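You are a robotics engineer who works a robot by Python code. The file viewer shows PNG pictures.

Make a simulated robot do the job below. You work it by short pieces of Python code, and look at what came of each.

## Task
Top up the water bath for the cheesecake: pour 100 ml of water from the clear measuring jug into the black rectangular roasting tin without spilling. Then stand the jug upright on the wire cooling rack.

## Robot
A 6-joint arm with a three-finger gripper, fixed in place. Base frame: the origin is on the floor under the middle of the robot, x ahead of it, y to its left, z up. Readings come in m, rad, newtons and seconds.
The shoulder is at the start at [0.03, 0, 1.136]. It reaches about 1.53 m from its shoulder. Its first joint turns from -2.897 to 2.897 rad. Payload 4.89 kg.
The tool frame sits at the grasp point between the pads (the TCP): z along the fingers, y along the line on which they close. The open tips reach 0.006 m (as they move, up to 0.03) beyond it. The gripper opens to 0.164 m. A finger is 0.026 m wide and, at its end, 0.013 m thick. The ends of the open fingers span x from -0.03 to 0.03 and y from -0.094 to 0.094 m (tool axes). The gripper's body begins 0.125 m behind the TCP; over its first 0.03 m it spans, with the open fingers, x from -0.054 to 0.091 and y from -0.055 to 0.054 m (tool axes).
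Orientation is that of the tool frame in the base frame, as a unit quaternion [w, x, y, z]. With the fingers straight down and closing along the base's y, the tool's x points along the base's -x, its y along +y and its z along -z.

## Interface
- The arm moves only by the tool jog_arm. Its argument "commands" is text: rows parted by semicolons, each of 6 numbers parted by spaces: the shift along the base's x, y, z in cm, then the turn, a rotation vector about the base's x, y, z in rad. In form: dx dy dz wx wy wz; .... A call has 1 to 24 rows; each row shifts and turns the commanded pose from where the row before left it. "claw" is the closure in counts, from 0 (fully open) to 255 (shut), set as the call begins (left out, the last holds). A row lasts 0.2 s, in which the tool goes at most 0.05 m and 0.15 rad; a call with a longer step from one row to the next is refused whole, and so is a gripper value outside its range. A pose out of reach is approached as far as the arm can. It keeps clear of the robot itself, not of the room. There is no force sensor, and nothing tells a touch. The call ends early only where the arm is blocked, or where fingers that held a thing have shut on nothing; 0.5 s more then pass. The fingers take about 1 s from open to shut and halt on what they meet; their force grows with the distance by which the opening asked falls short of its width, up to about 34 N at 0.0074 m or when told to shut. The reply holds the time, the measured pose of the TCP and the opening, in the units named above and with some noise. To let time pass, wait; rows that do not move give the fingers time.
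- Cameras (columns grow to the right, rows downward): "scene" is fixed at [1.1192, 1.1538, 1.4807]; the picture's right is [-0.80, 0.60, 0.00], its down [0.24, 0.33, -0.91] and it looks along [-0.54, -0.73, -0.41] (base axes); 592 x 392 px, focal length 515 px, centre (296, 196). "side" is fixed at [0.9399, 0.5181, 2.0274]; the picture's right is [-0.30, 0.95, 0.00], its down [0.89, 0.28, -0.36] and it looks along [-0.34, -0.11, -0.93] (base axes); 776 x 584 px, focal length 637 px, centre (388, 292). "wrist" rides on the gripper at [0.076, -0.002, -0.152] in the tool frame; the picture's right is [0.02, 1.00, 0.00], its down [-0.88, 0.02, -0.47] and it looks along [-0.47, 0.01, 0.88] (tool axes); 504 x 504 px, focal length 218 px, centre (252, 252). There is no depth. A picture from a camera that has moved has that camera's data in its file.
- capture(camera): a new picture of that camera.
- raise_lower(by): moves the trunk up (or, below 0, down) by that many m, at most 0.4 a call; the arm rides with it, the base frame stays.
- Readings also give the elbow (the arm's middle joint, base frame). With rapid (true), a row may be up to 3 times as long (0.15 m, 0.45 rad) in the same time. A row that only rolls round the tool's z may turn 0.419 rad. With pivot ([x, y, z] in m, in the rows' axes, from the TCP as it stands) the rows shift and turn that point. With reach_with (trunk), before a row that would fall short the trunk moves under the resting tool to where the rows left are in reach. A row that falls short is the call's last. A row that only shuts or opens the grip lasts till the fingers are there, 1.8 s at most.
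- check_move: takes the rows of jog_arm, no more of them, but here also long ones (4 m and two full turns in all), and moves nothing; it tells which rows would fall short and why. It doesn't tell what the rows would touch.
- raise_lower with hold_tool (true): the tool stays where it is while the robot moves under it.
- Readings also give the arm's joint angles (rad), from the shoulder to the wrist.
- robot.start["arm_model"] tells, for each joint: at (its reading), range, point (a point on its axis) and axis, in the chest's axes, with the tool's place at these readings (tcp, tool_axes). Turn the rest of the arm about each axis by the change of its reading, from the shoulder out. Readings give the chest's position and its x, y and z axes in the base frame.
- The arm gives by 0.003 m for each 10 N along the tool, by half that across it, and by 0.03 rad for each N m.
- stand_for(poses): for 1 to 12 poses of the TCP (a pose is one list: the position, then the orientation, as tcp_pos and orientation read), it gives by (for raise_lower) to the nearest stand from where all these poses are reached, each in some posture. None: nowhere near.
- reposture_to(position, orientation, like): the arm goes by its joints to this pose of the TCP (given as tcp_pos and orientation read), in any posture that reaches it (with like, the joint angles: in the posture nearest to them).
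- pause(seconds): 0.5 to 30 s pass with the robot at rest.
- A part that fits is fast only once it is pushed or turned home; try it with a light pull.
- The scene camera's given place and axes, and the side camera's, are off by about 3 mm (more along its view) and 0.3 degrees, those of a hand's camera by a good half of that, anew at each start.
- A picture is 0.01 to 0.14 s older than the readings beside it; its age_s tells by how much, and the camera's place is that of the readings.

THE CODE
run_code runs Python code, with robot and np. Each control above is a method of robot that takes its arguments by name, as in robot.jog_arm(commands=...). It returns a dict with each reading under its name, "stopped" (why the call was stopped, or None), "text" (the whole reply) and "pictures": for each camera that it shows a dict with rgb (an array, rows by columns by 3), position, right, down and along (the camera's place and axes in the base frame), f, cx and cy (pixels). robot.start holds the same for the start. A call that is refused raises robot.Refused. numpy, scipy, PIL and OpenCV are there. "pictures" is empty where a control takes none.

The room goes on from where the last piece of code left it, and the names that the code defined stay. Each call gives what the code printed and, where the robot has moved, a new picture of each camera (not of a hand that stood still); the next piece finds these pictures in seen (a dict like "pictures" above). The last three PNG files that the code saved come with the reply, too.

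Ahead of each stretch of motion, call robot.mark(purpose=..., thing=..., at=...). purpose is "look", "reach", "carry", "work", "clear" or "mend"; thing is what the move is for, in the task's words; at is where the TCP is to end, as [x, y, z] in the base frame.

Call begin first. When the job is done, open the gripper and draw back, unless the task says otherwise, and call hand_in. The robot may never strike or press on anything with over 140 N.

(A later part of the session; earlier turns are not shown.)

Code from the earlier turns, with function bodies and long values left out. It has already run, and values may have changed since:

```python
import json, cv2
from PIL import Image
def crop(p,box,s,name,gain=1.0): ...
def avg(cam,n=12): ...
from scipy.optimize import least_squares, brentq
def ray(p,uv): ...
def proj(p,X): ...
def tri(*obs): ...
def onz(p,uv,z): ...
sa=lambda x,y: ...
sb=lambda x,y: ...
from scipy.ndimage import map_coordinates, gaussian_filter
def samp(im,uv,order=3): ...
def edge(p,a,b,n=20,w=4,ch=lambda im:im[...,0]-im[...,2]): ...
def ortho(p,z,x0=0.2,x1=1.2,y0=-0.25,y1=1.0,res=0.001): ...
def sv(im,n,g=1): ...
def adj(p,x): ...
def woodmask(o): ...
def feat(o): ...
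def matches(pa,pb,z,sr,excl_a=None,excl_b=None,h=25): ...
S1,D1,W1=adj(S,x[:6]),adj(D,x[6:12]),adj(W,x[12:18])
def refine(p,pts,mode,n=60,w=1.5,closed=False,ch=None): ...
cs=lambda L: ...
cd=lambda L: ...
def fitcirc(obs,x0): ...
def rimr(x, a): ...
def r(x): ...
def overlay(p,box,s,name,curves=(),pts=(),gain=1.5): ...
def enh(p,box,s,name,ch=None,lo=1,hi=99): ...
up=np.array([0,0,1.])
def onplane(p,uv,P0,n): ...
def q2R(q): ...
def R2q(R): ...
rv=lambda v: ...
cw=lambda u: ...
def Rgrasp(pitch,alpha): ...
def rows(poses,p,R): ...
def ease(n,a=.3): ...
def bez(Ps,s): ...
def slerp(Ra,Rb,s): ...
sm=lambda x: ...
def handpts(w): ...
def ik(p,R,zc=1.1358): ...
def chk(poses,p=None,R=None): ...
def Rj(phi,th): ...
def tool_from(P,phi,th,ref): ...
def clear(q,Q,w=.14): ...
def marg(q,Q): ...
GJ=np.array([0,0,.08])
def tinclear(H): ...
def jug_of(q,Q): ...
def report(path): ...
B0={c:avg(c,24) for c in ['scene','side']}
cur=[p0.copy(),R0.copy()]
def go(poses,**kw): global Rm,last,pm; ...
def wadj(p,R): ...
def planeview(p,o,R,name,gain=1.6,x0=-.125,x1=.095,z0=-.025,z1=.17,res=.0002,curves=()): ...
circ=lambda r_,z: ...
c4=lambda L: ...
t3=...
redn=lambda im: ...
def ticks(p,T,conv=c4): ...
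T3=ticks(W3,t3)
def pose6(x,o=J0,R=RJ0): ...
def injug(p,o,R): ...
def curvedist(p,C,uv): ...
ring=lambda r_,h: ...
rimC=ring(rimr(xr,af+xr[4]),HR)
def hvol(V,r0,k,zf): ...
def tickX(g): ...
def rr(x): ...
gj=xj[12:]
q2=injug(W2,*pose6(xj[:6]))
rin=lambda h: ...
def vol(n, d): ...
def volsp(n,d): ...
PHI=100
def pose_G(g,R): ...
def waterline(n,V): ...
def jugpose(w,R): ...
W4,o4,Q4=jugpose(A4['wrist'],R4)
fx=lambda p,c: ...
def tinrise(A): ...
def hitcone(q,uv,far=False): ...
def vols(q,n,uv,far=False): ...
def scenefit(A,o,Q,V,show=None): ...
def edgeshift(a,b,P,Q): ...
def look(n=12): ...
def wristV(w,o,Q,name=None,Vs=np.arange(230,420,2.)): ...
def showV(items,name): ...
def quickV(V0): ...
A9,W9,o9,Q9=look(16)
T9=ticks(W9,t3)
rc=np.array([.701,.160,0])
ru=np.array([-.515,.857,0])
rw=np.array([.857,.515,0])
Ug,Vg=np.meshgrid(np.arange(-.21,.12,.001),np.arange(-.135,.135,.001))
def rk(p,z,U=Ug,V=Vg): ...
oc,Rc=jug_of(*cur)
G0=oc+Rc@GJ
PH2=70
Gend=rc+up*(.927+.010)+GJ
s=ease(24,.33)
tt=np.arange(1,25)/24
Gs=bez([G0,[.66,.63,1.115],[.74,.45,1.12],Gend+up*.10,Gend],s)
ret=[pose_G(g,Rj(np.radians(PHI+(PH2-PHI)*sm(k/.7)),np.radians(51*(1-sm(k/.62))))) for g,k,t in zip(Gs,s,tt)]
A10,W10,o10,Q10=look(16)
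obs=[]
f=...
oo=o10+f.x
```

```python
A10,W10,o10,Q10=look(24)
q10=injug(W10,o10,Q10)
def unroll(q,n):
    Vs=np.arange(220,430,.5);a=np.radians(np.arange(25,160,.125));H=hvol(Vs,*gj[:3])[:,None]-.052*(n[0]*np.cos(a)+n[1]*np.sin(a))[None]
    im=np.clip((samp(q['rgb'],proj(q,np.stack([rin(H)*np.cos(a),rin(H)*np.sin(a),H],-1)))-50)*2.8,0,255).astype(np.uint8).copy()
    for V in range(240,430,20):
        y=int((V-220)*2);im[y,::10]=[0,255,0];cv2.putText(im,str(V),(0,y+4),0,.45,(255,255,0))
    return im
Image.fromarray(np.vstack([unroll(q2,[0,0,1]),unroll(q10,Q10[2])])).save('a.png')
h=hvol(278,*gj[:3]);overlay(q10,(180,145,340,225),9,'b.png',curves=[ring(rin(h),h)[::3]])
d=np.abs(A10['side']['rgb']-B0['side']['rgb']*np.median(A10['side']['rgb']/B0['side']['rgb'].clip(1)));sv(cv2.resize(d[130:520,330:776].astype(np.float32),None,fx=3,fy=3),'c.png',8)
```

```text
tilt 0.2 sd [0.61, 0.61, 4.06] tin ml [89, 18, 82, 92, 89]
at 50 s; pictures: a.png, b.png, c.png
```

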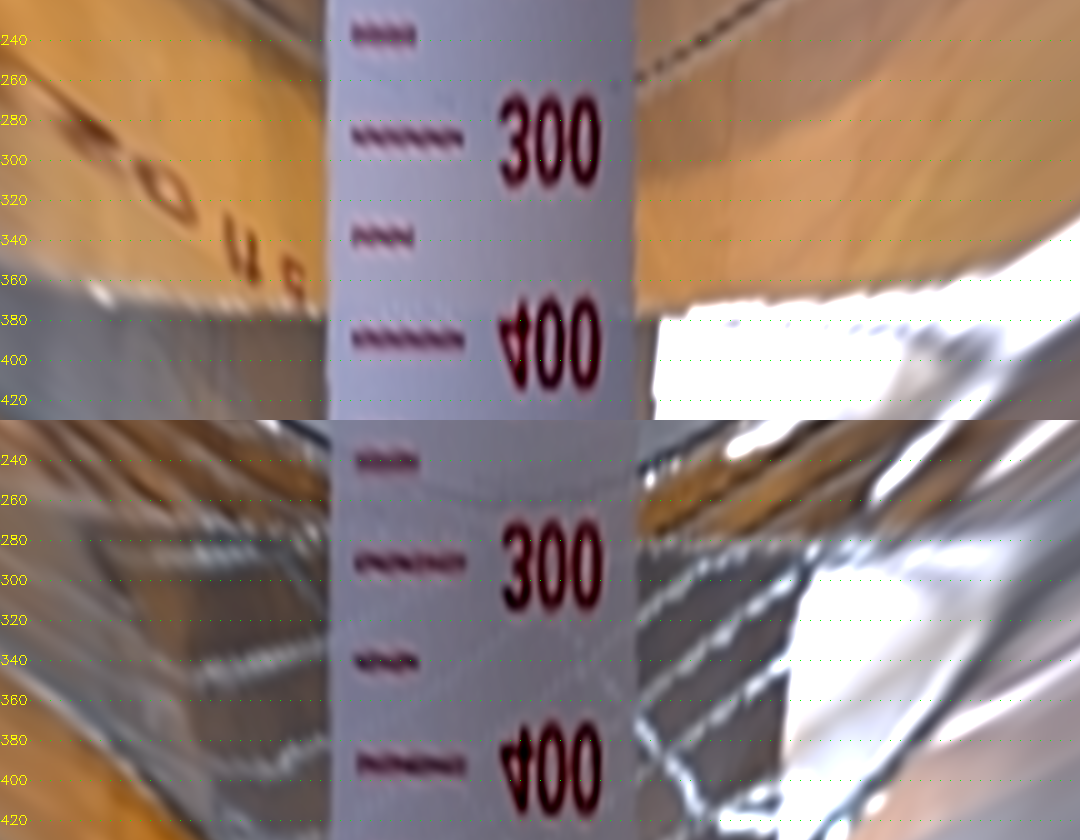

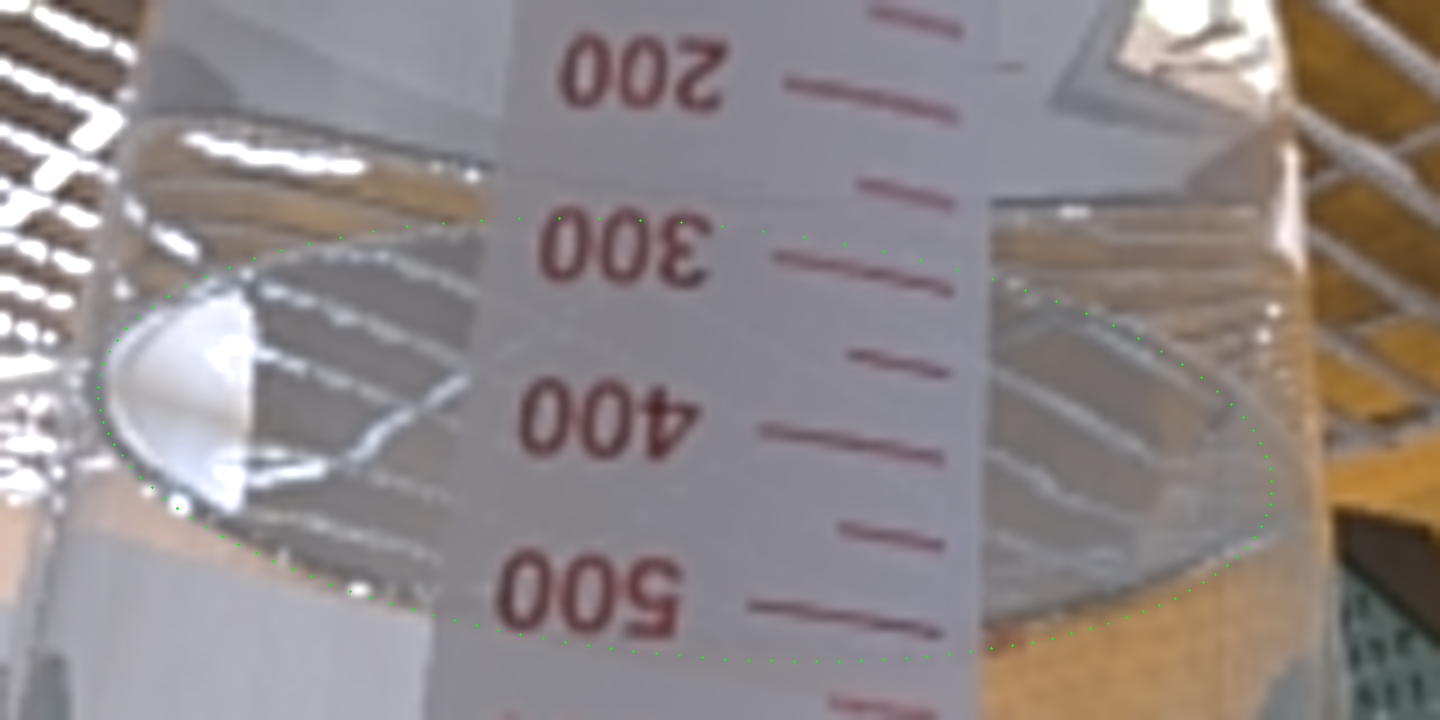

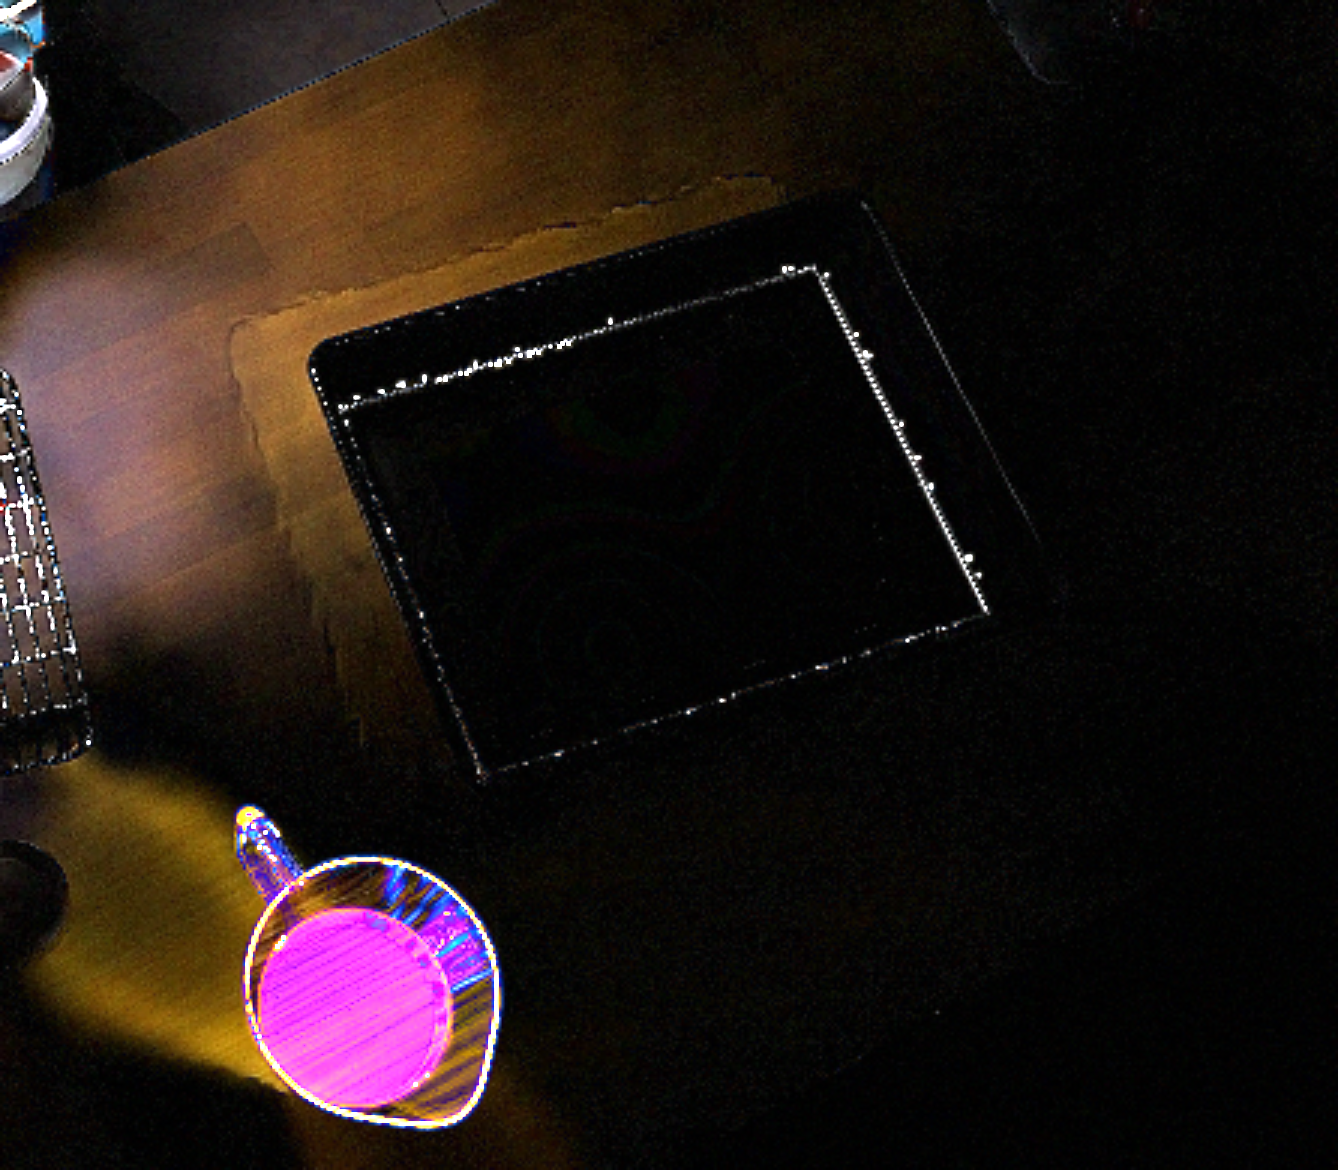

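```python
pe=cur[0]-up*.0085
robot.mark(purpose='carry',thing='clear measuring jug to the wire cooling rack',at=pe.tolist())
go([(cur[0]+(pe-cur[0])*k,cur[1]) for k in ease(4,.45)])
A11,W11,o11,Q11=look(8);print(o11)
T11=ticks(W11,t3);print(np.median(np.vstack(list(T11.values()))-np.vstack(list(T3.values())),0))
pout=cur[0]-cur[1][:,2]*.16+up*.03
robot.mark(purpose='clear',thing='clear measuring jug',at=pout.tolist())
go([(cur[0],cur[1])],claw=36)
A12,W12,o12,Q12=look(8)
crop(W11,(50,60,460,400),3,'a.png',1.6);crop(W12,(50,60,460,400),3,'b.png',1.6);crop(A12['side'],(160,240,360,420),6,'c.png',1.6)
```

```text
t 51.2 stopped None pos [0.6998 0.1608 1.0045] err [ 0.0004 -0.      0.0016] [ 0.0027 -0.0016  0.0031] w 0.114 j [-0.527, 0.386, 0.0, 2.782, -0.864, 1.07, 1.098] [0.0011, -0.001, 1.1358]
tilt 0.17 sd [0.62, 0.61, 4.81] tin ml [89, 17, 80, 90, 87]
[0.7001 0.1605 0.9286]
[-0.182   0.3331]
t 52.2 stopped None pos [0.6985 0.1596 1.0025] err [-0.0009 -0.0012 -0.0004] [ 0.0027 -0.0016  0.0031] w 0.1408 j [-0.527, 0.387, 0.0, 2.784, -0.862, 1.07, 1.098] [0.0012, -0.001, 1.1358]
tilt 0.26 sd [0.62, 0.61, 3.28] tin ml [88, 17, 79, 90, 86]
at 52 s; pictures: scene, wrist, side, a.png, b.png, c.png
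```

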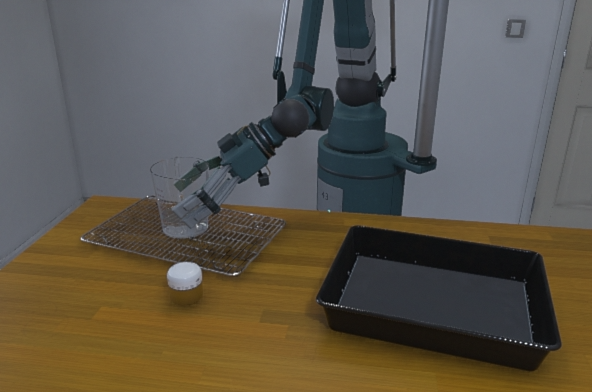

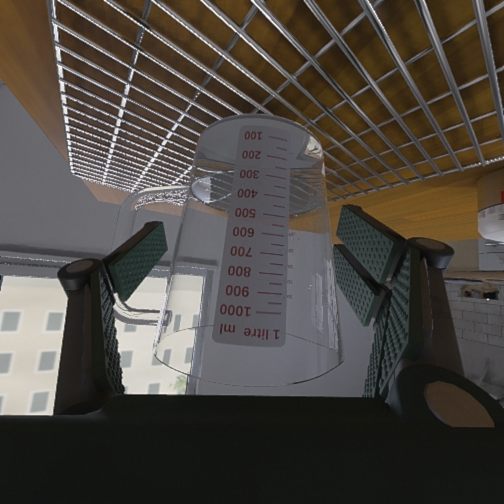

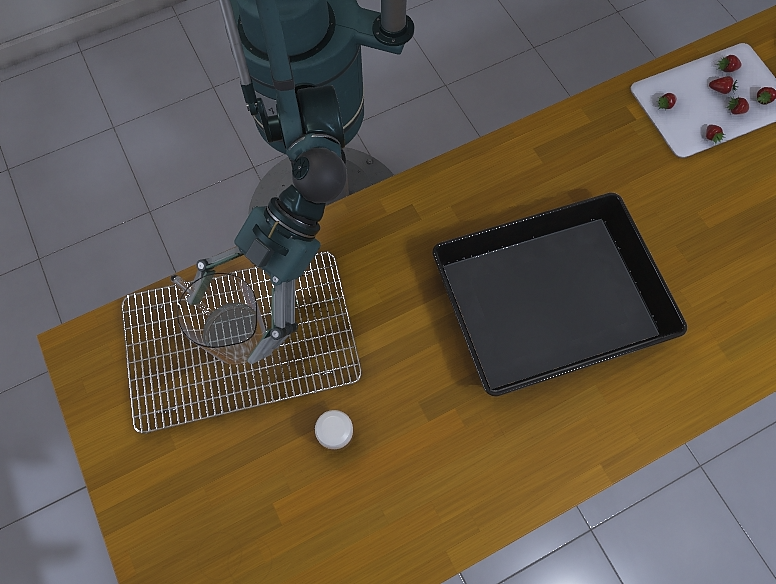

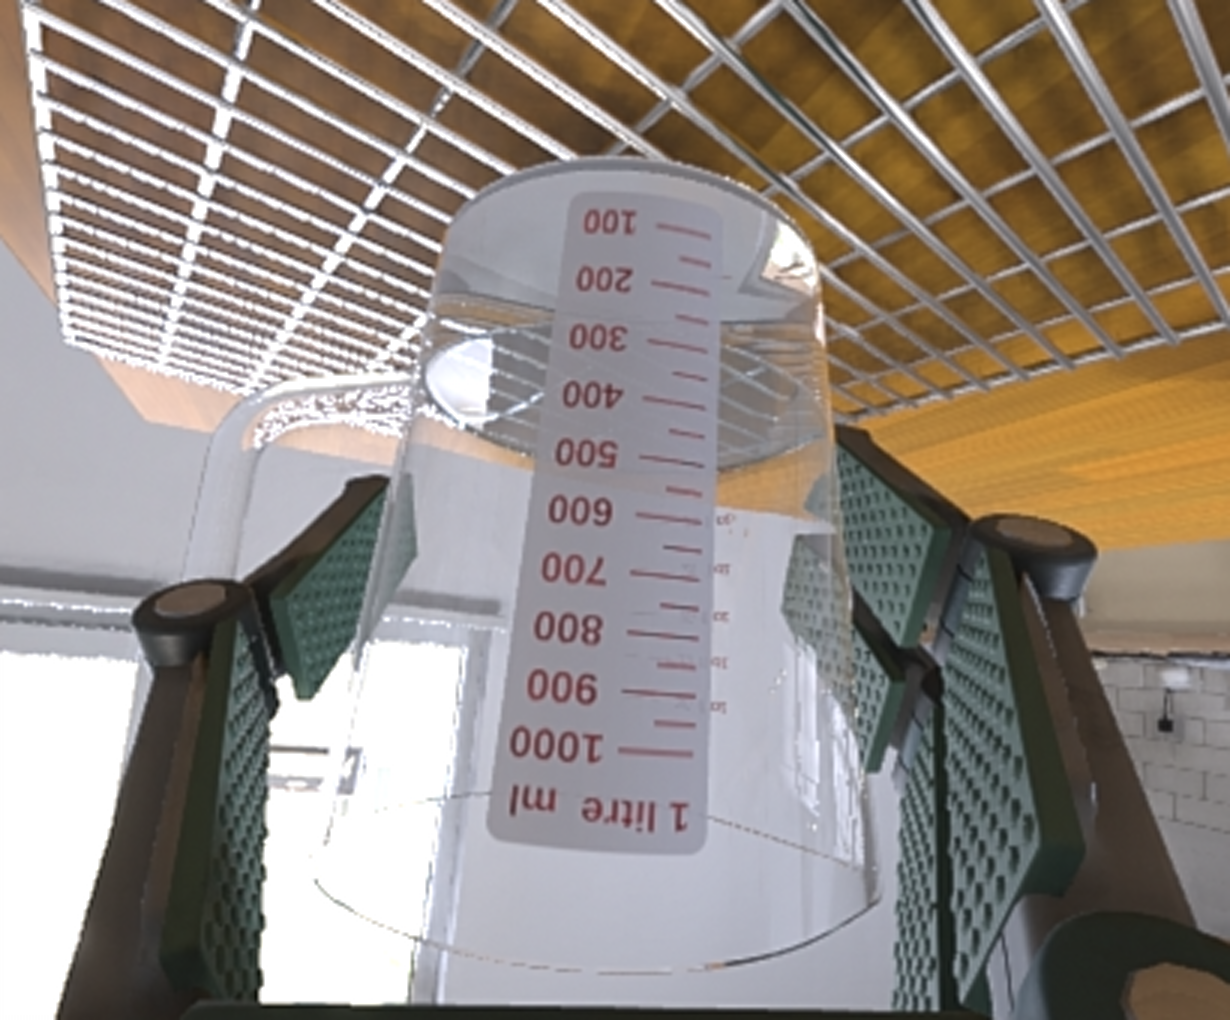

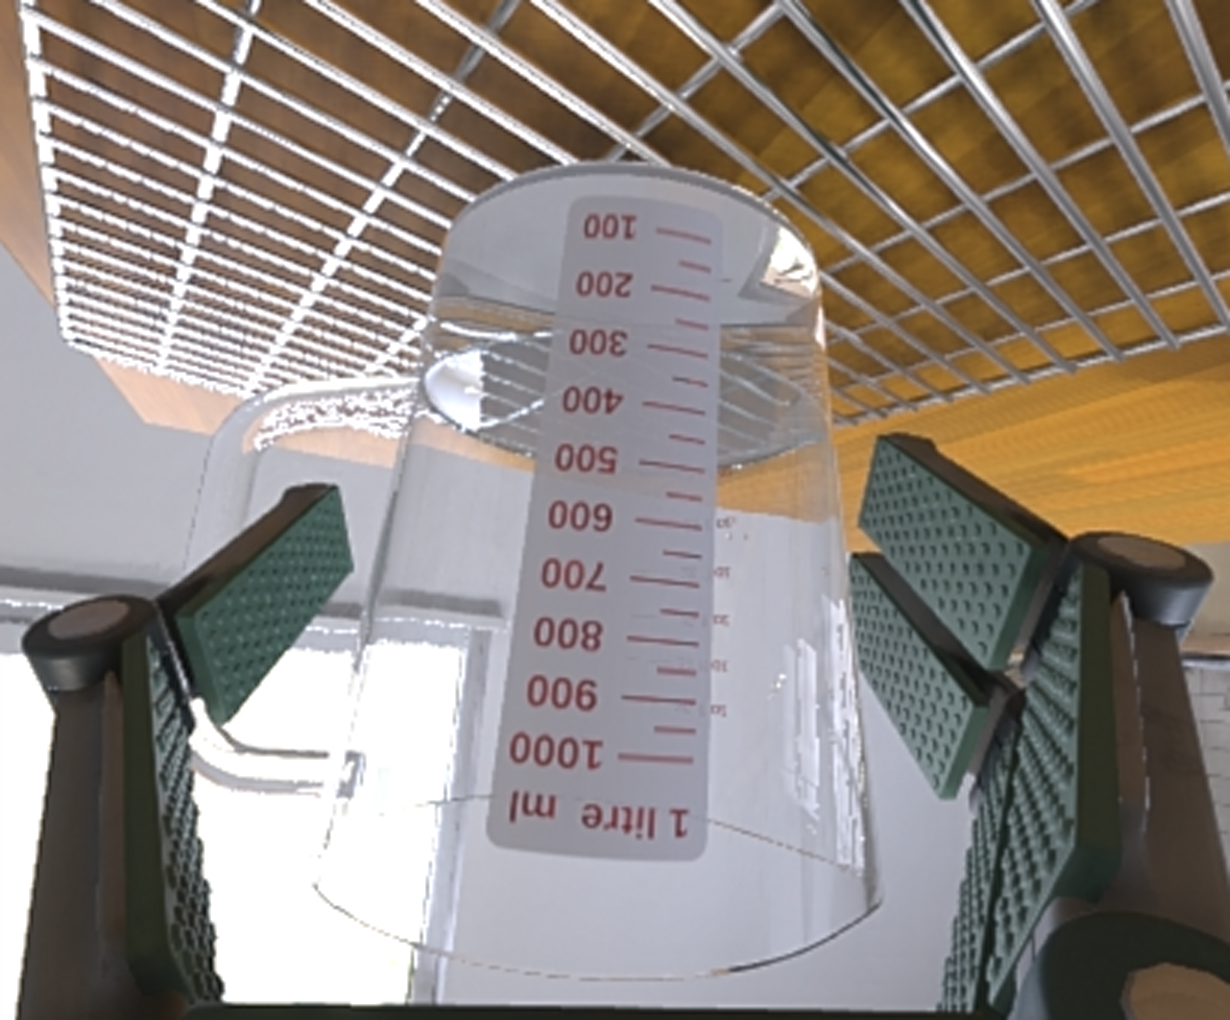

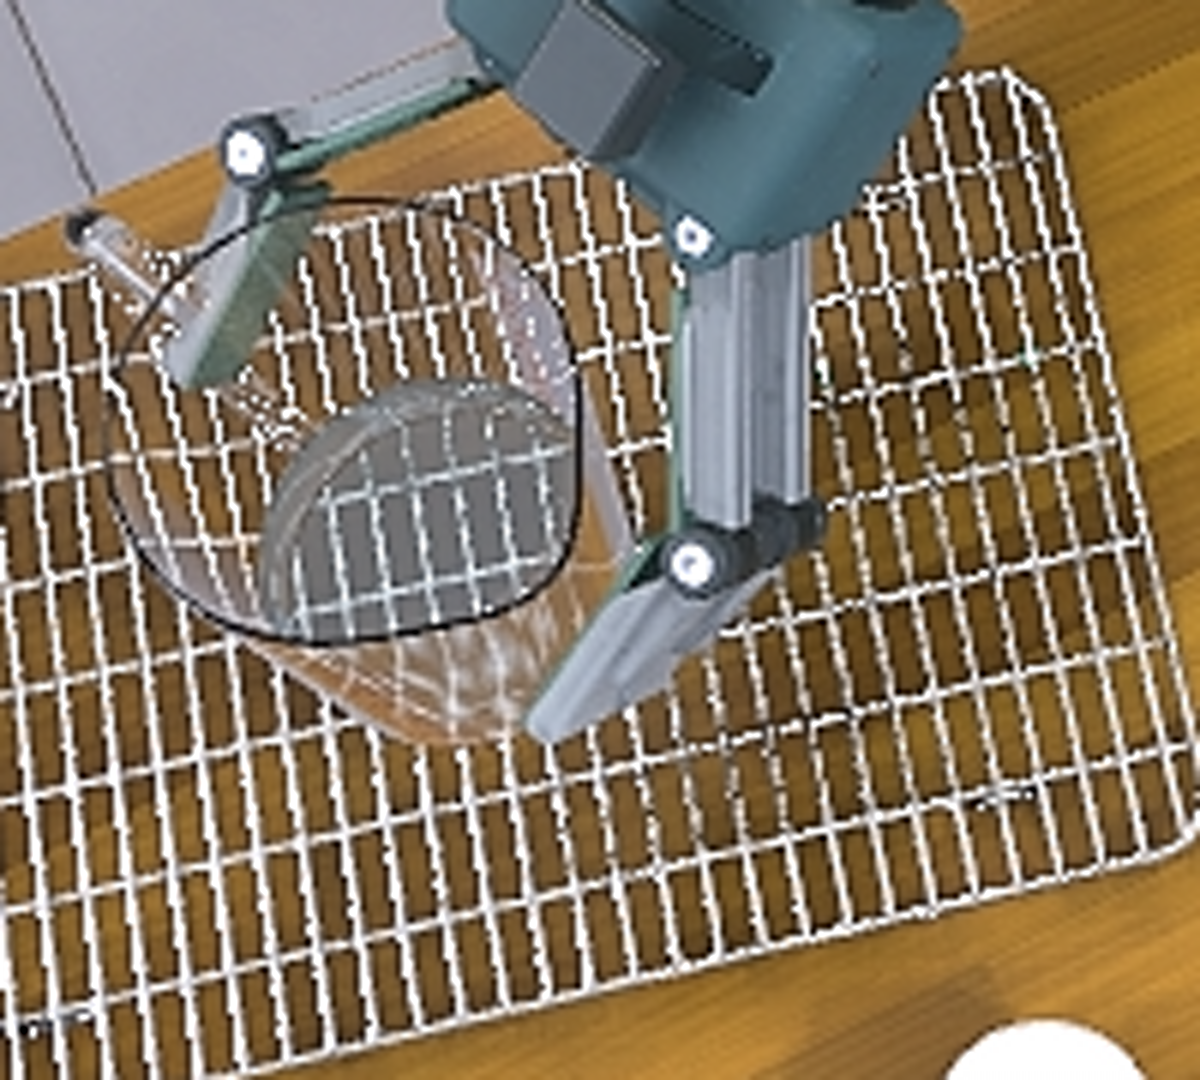

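```python
z_=cur[1][:,2];pout=cur[0]-z_*.18+up*.035
out=[(q,cur[1]) for q in bez([cur[0],cur[0]-z_*.10,cur[0]-z_*.15,pout],ease(10,.45))]
c=chk(out,*cur);print(c,[ik(*o)[1] for o in out[3::3]])
if c.startswith('every'):
    robot.mark(purpose='clear',thing='clear measuring jug',at=pout.tolist())
    go(out)
    A13={c:avg(c,8) for c in['scene','side','wrist']}
    crop(A13['scene'],(0,90,592,392),3,'a.png',1.6);sv(cv2.resize(A13['wrist']['rgb'][60:280,130:370][::-1,::-1].astype(np.float32),None,fx=5,fy=5,interpolation=cv2.INTER_CUBIC),'b.png',1.6)
```

```text
every row is in reach [array([ 35.8,   9. , -39. , -75.4,  47.3, 108.8]), array([ 43.7,  -0.5, -31.1, -66.6,  56. , 102. ]), array([ 46. ,  -4.2, -27. , -63.7,  59.5,  98.6])]
t 54.7 stopped None pos [0.5639 0.2204 1.1403] err [-0.0006 -0.001  -0.0003] [ 0.0029 -0.0007  0.0034] w 0.1408 j [-0.798, -0.012, 0.0, 2.44, -0.932, 1.283, 1.281] [0.0012, -0.0011, 1.1358]
at 55 s; pictures: scene, wrist, side, a.png, b.png
```

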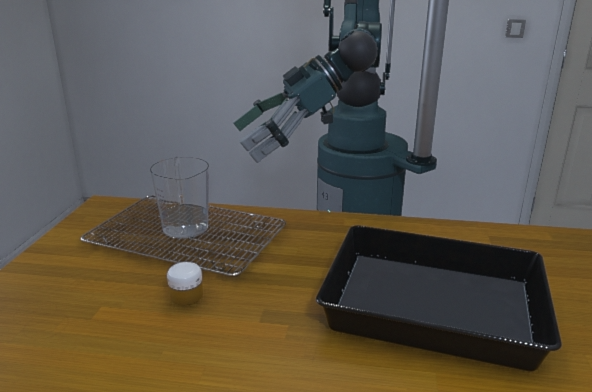

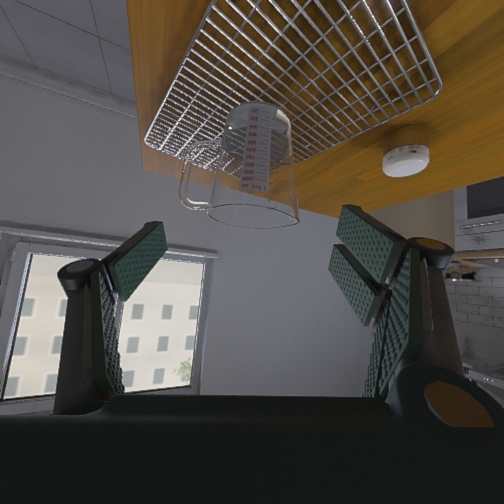

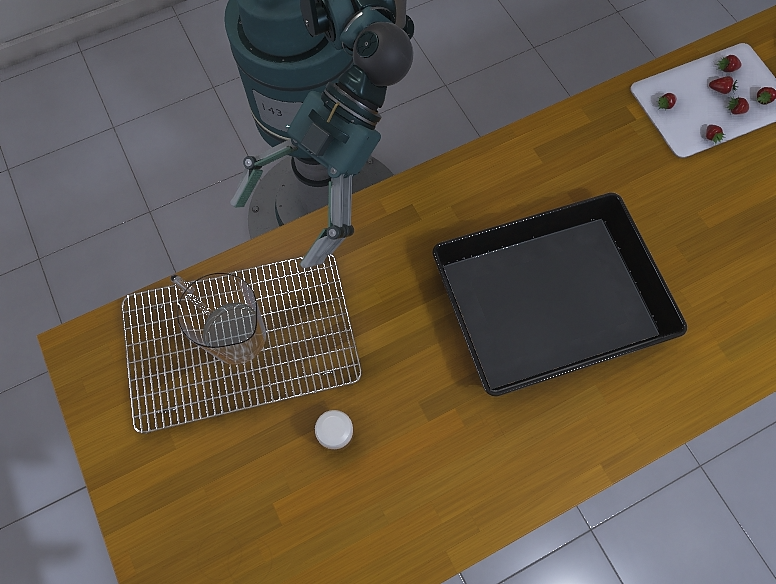

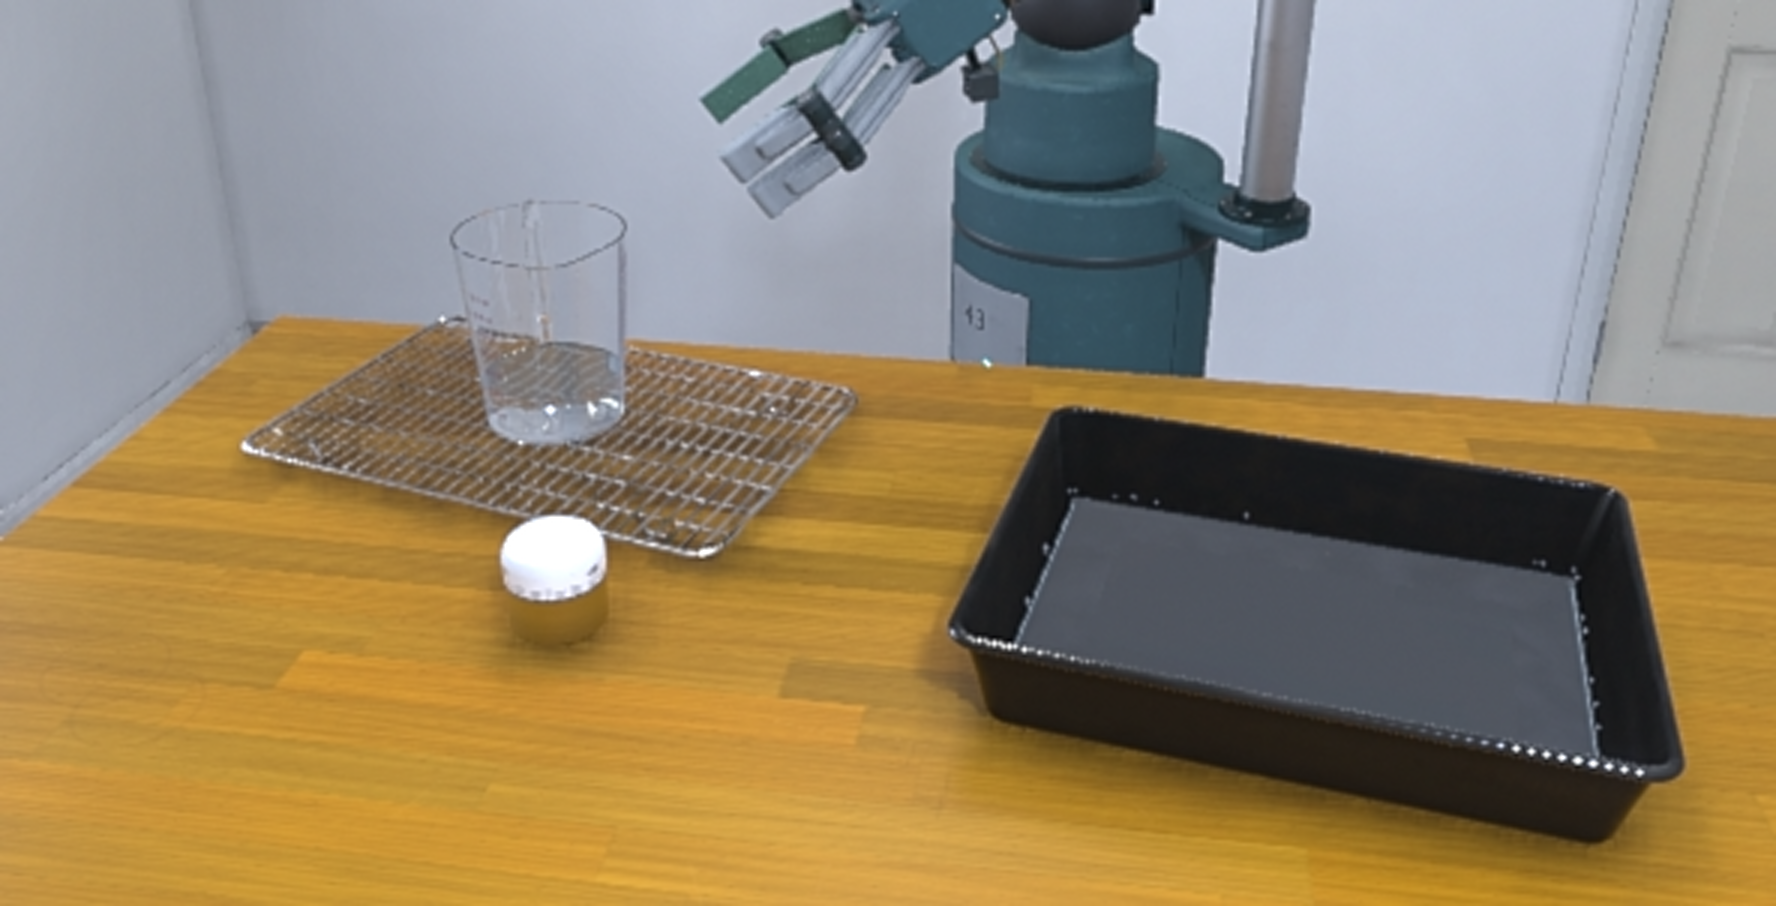

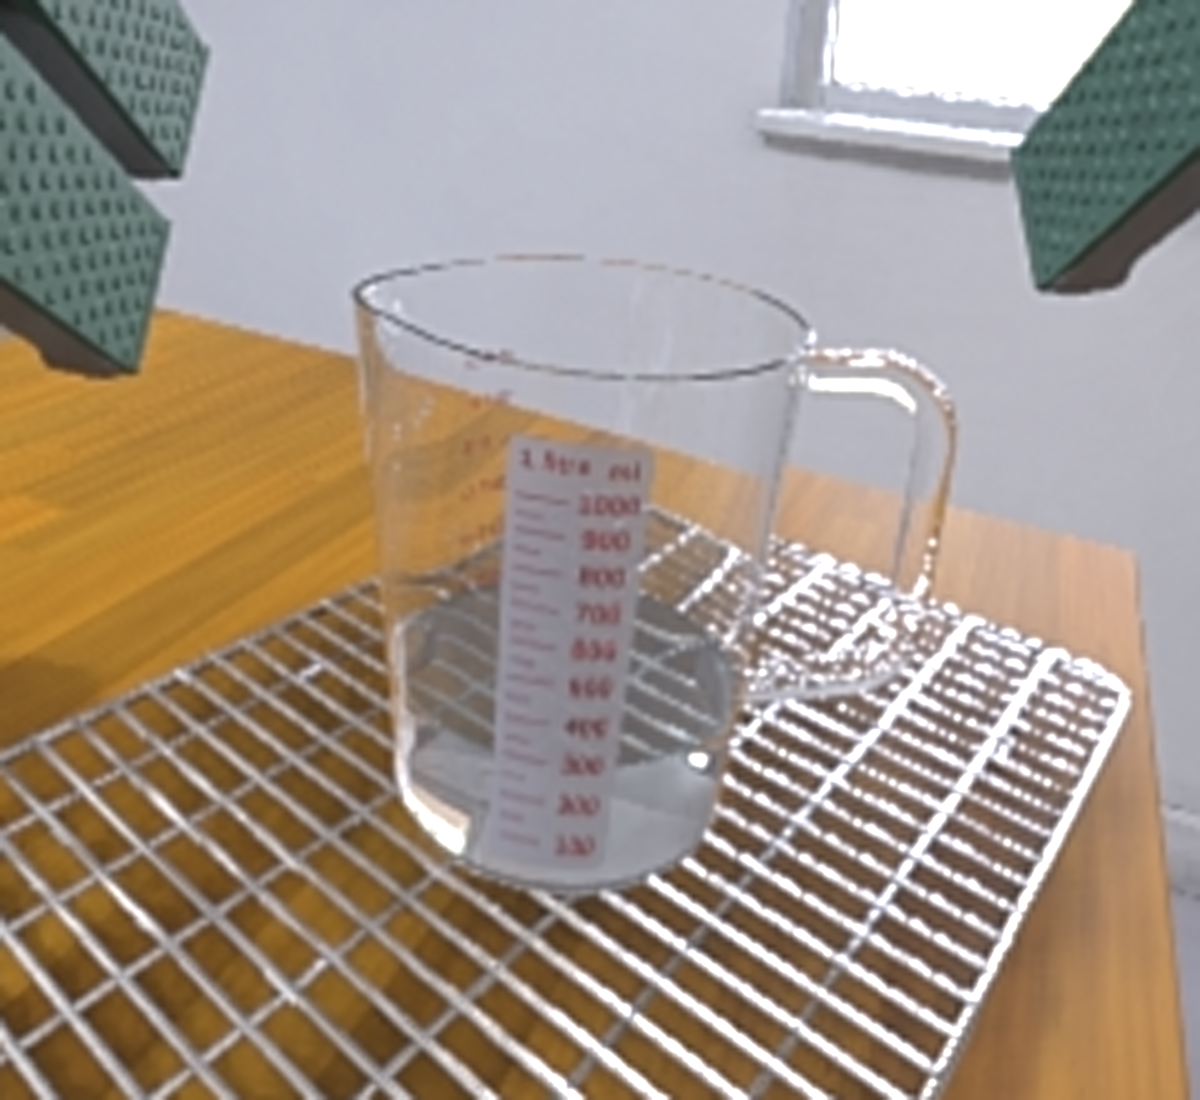

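Request:
hand_in()

```text
Handed in.
```

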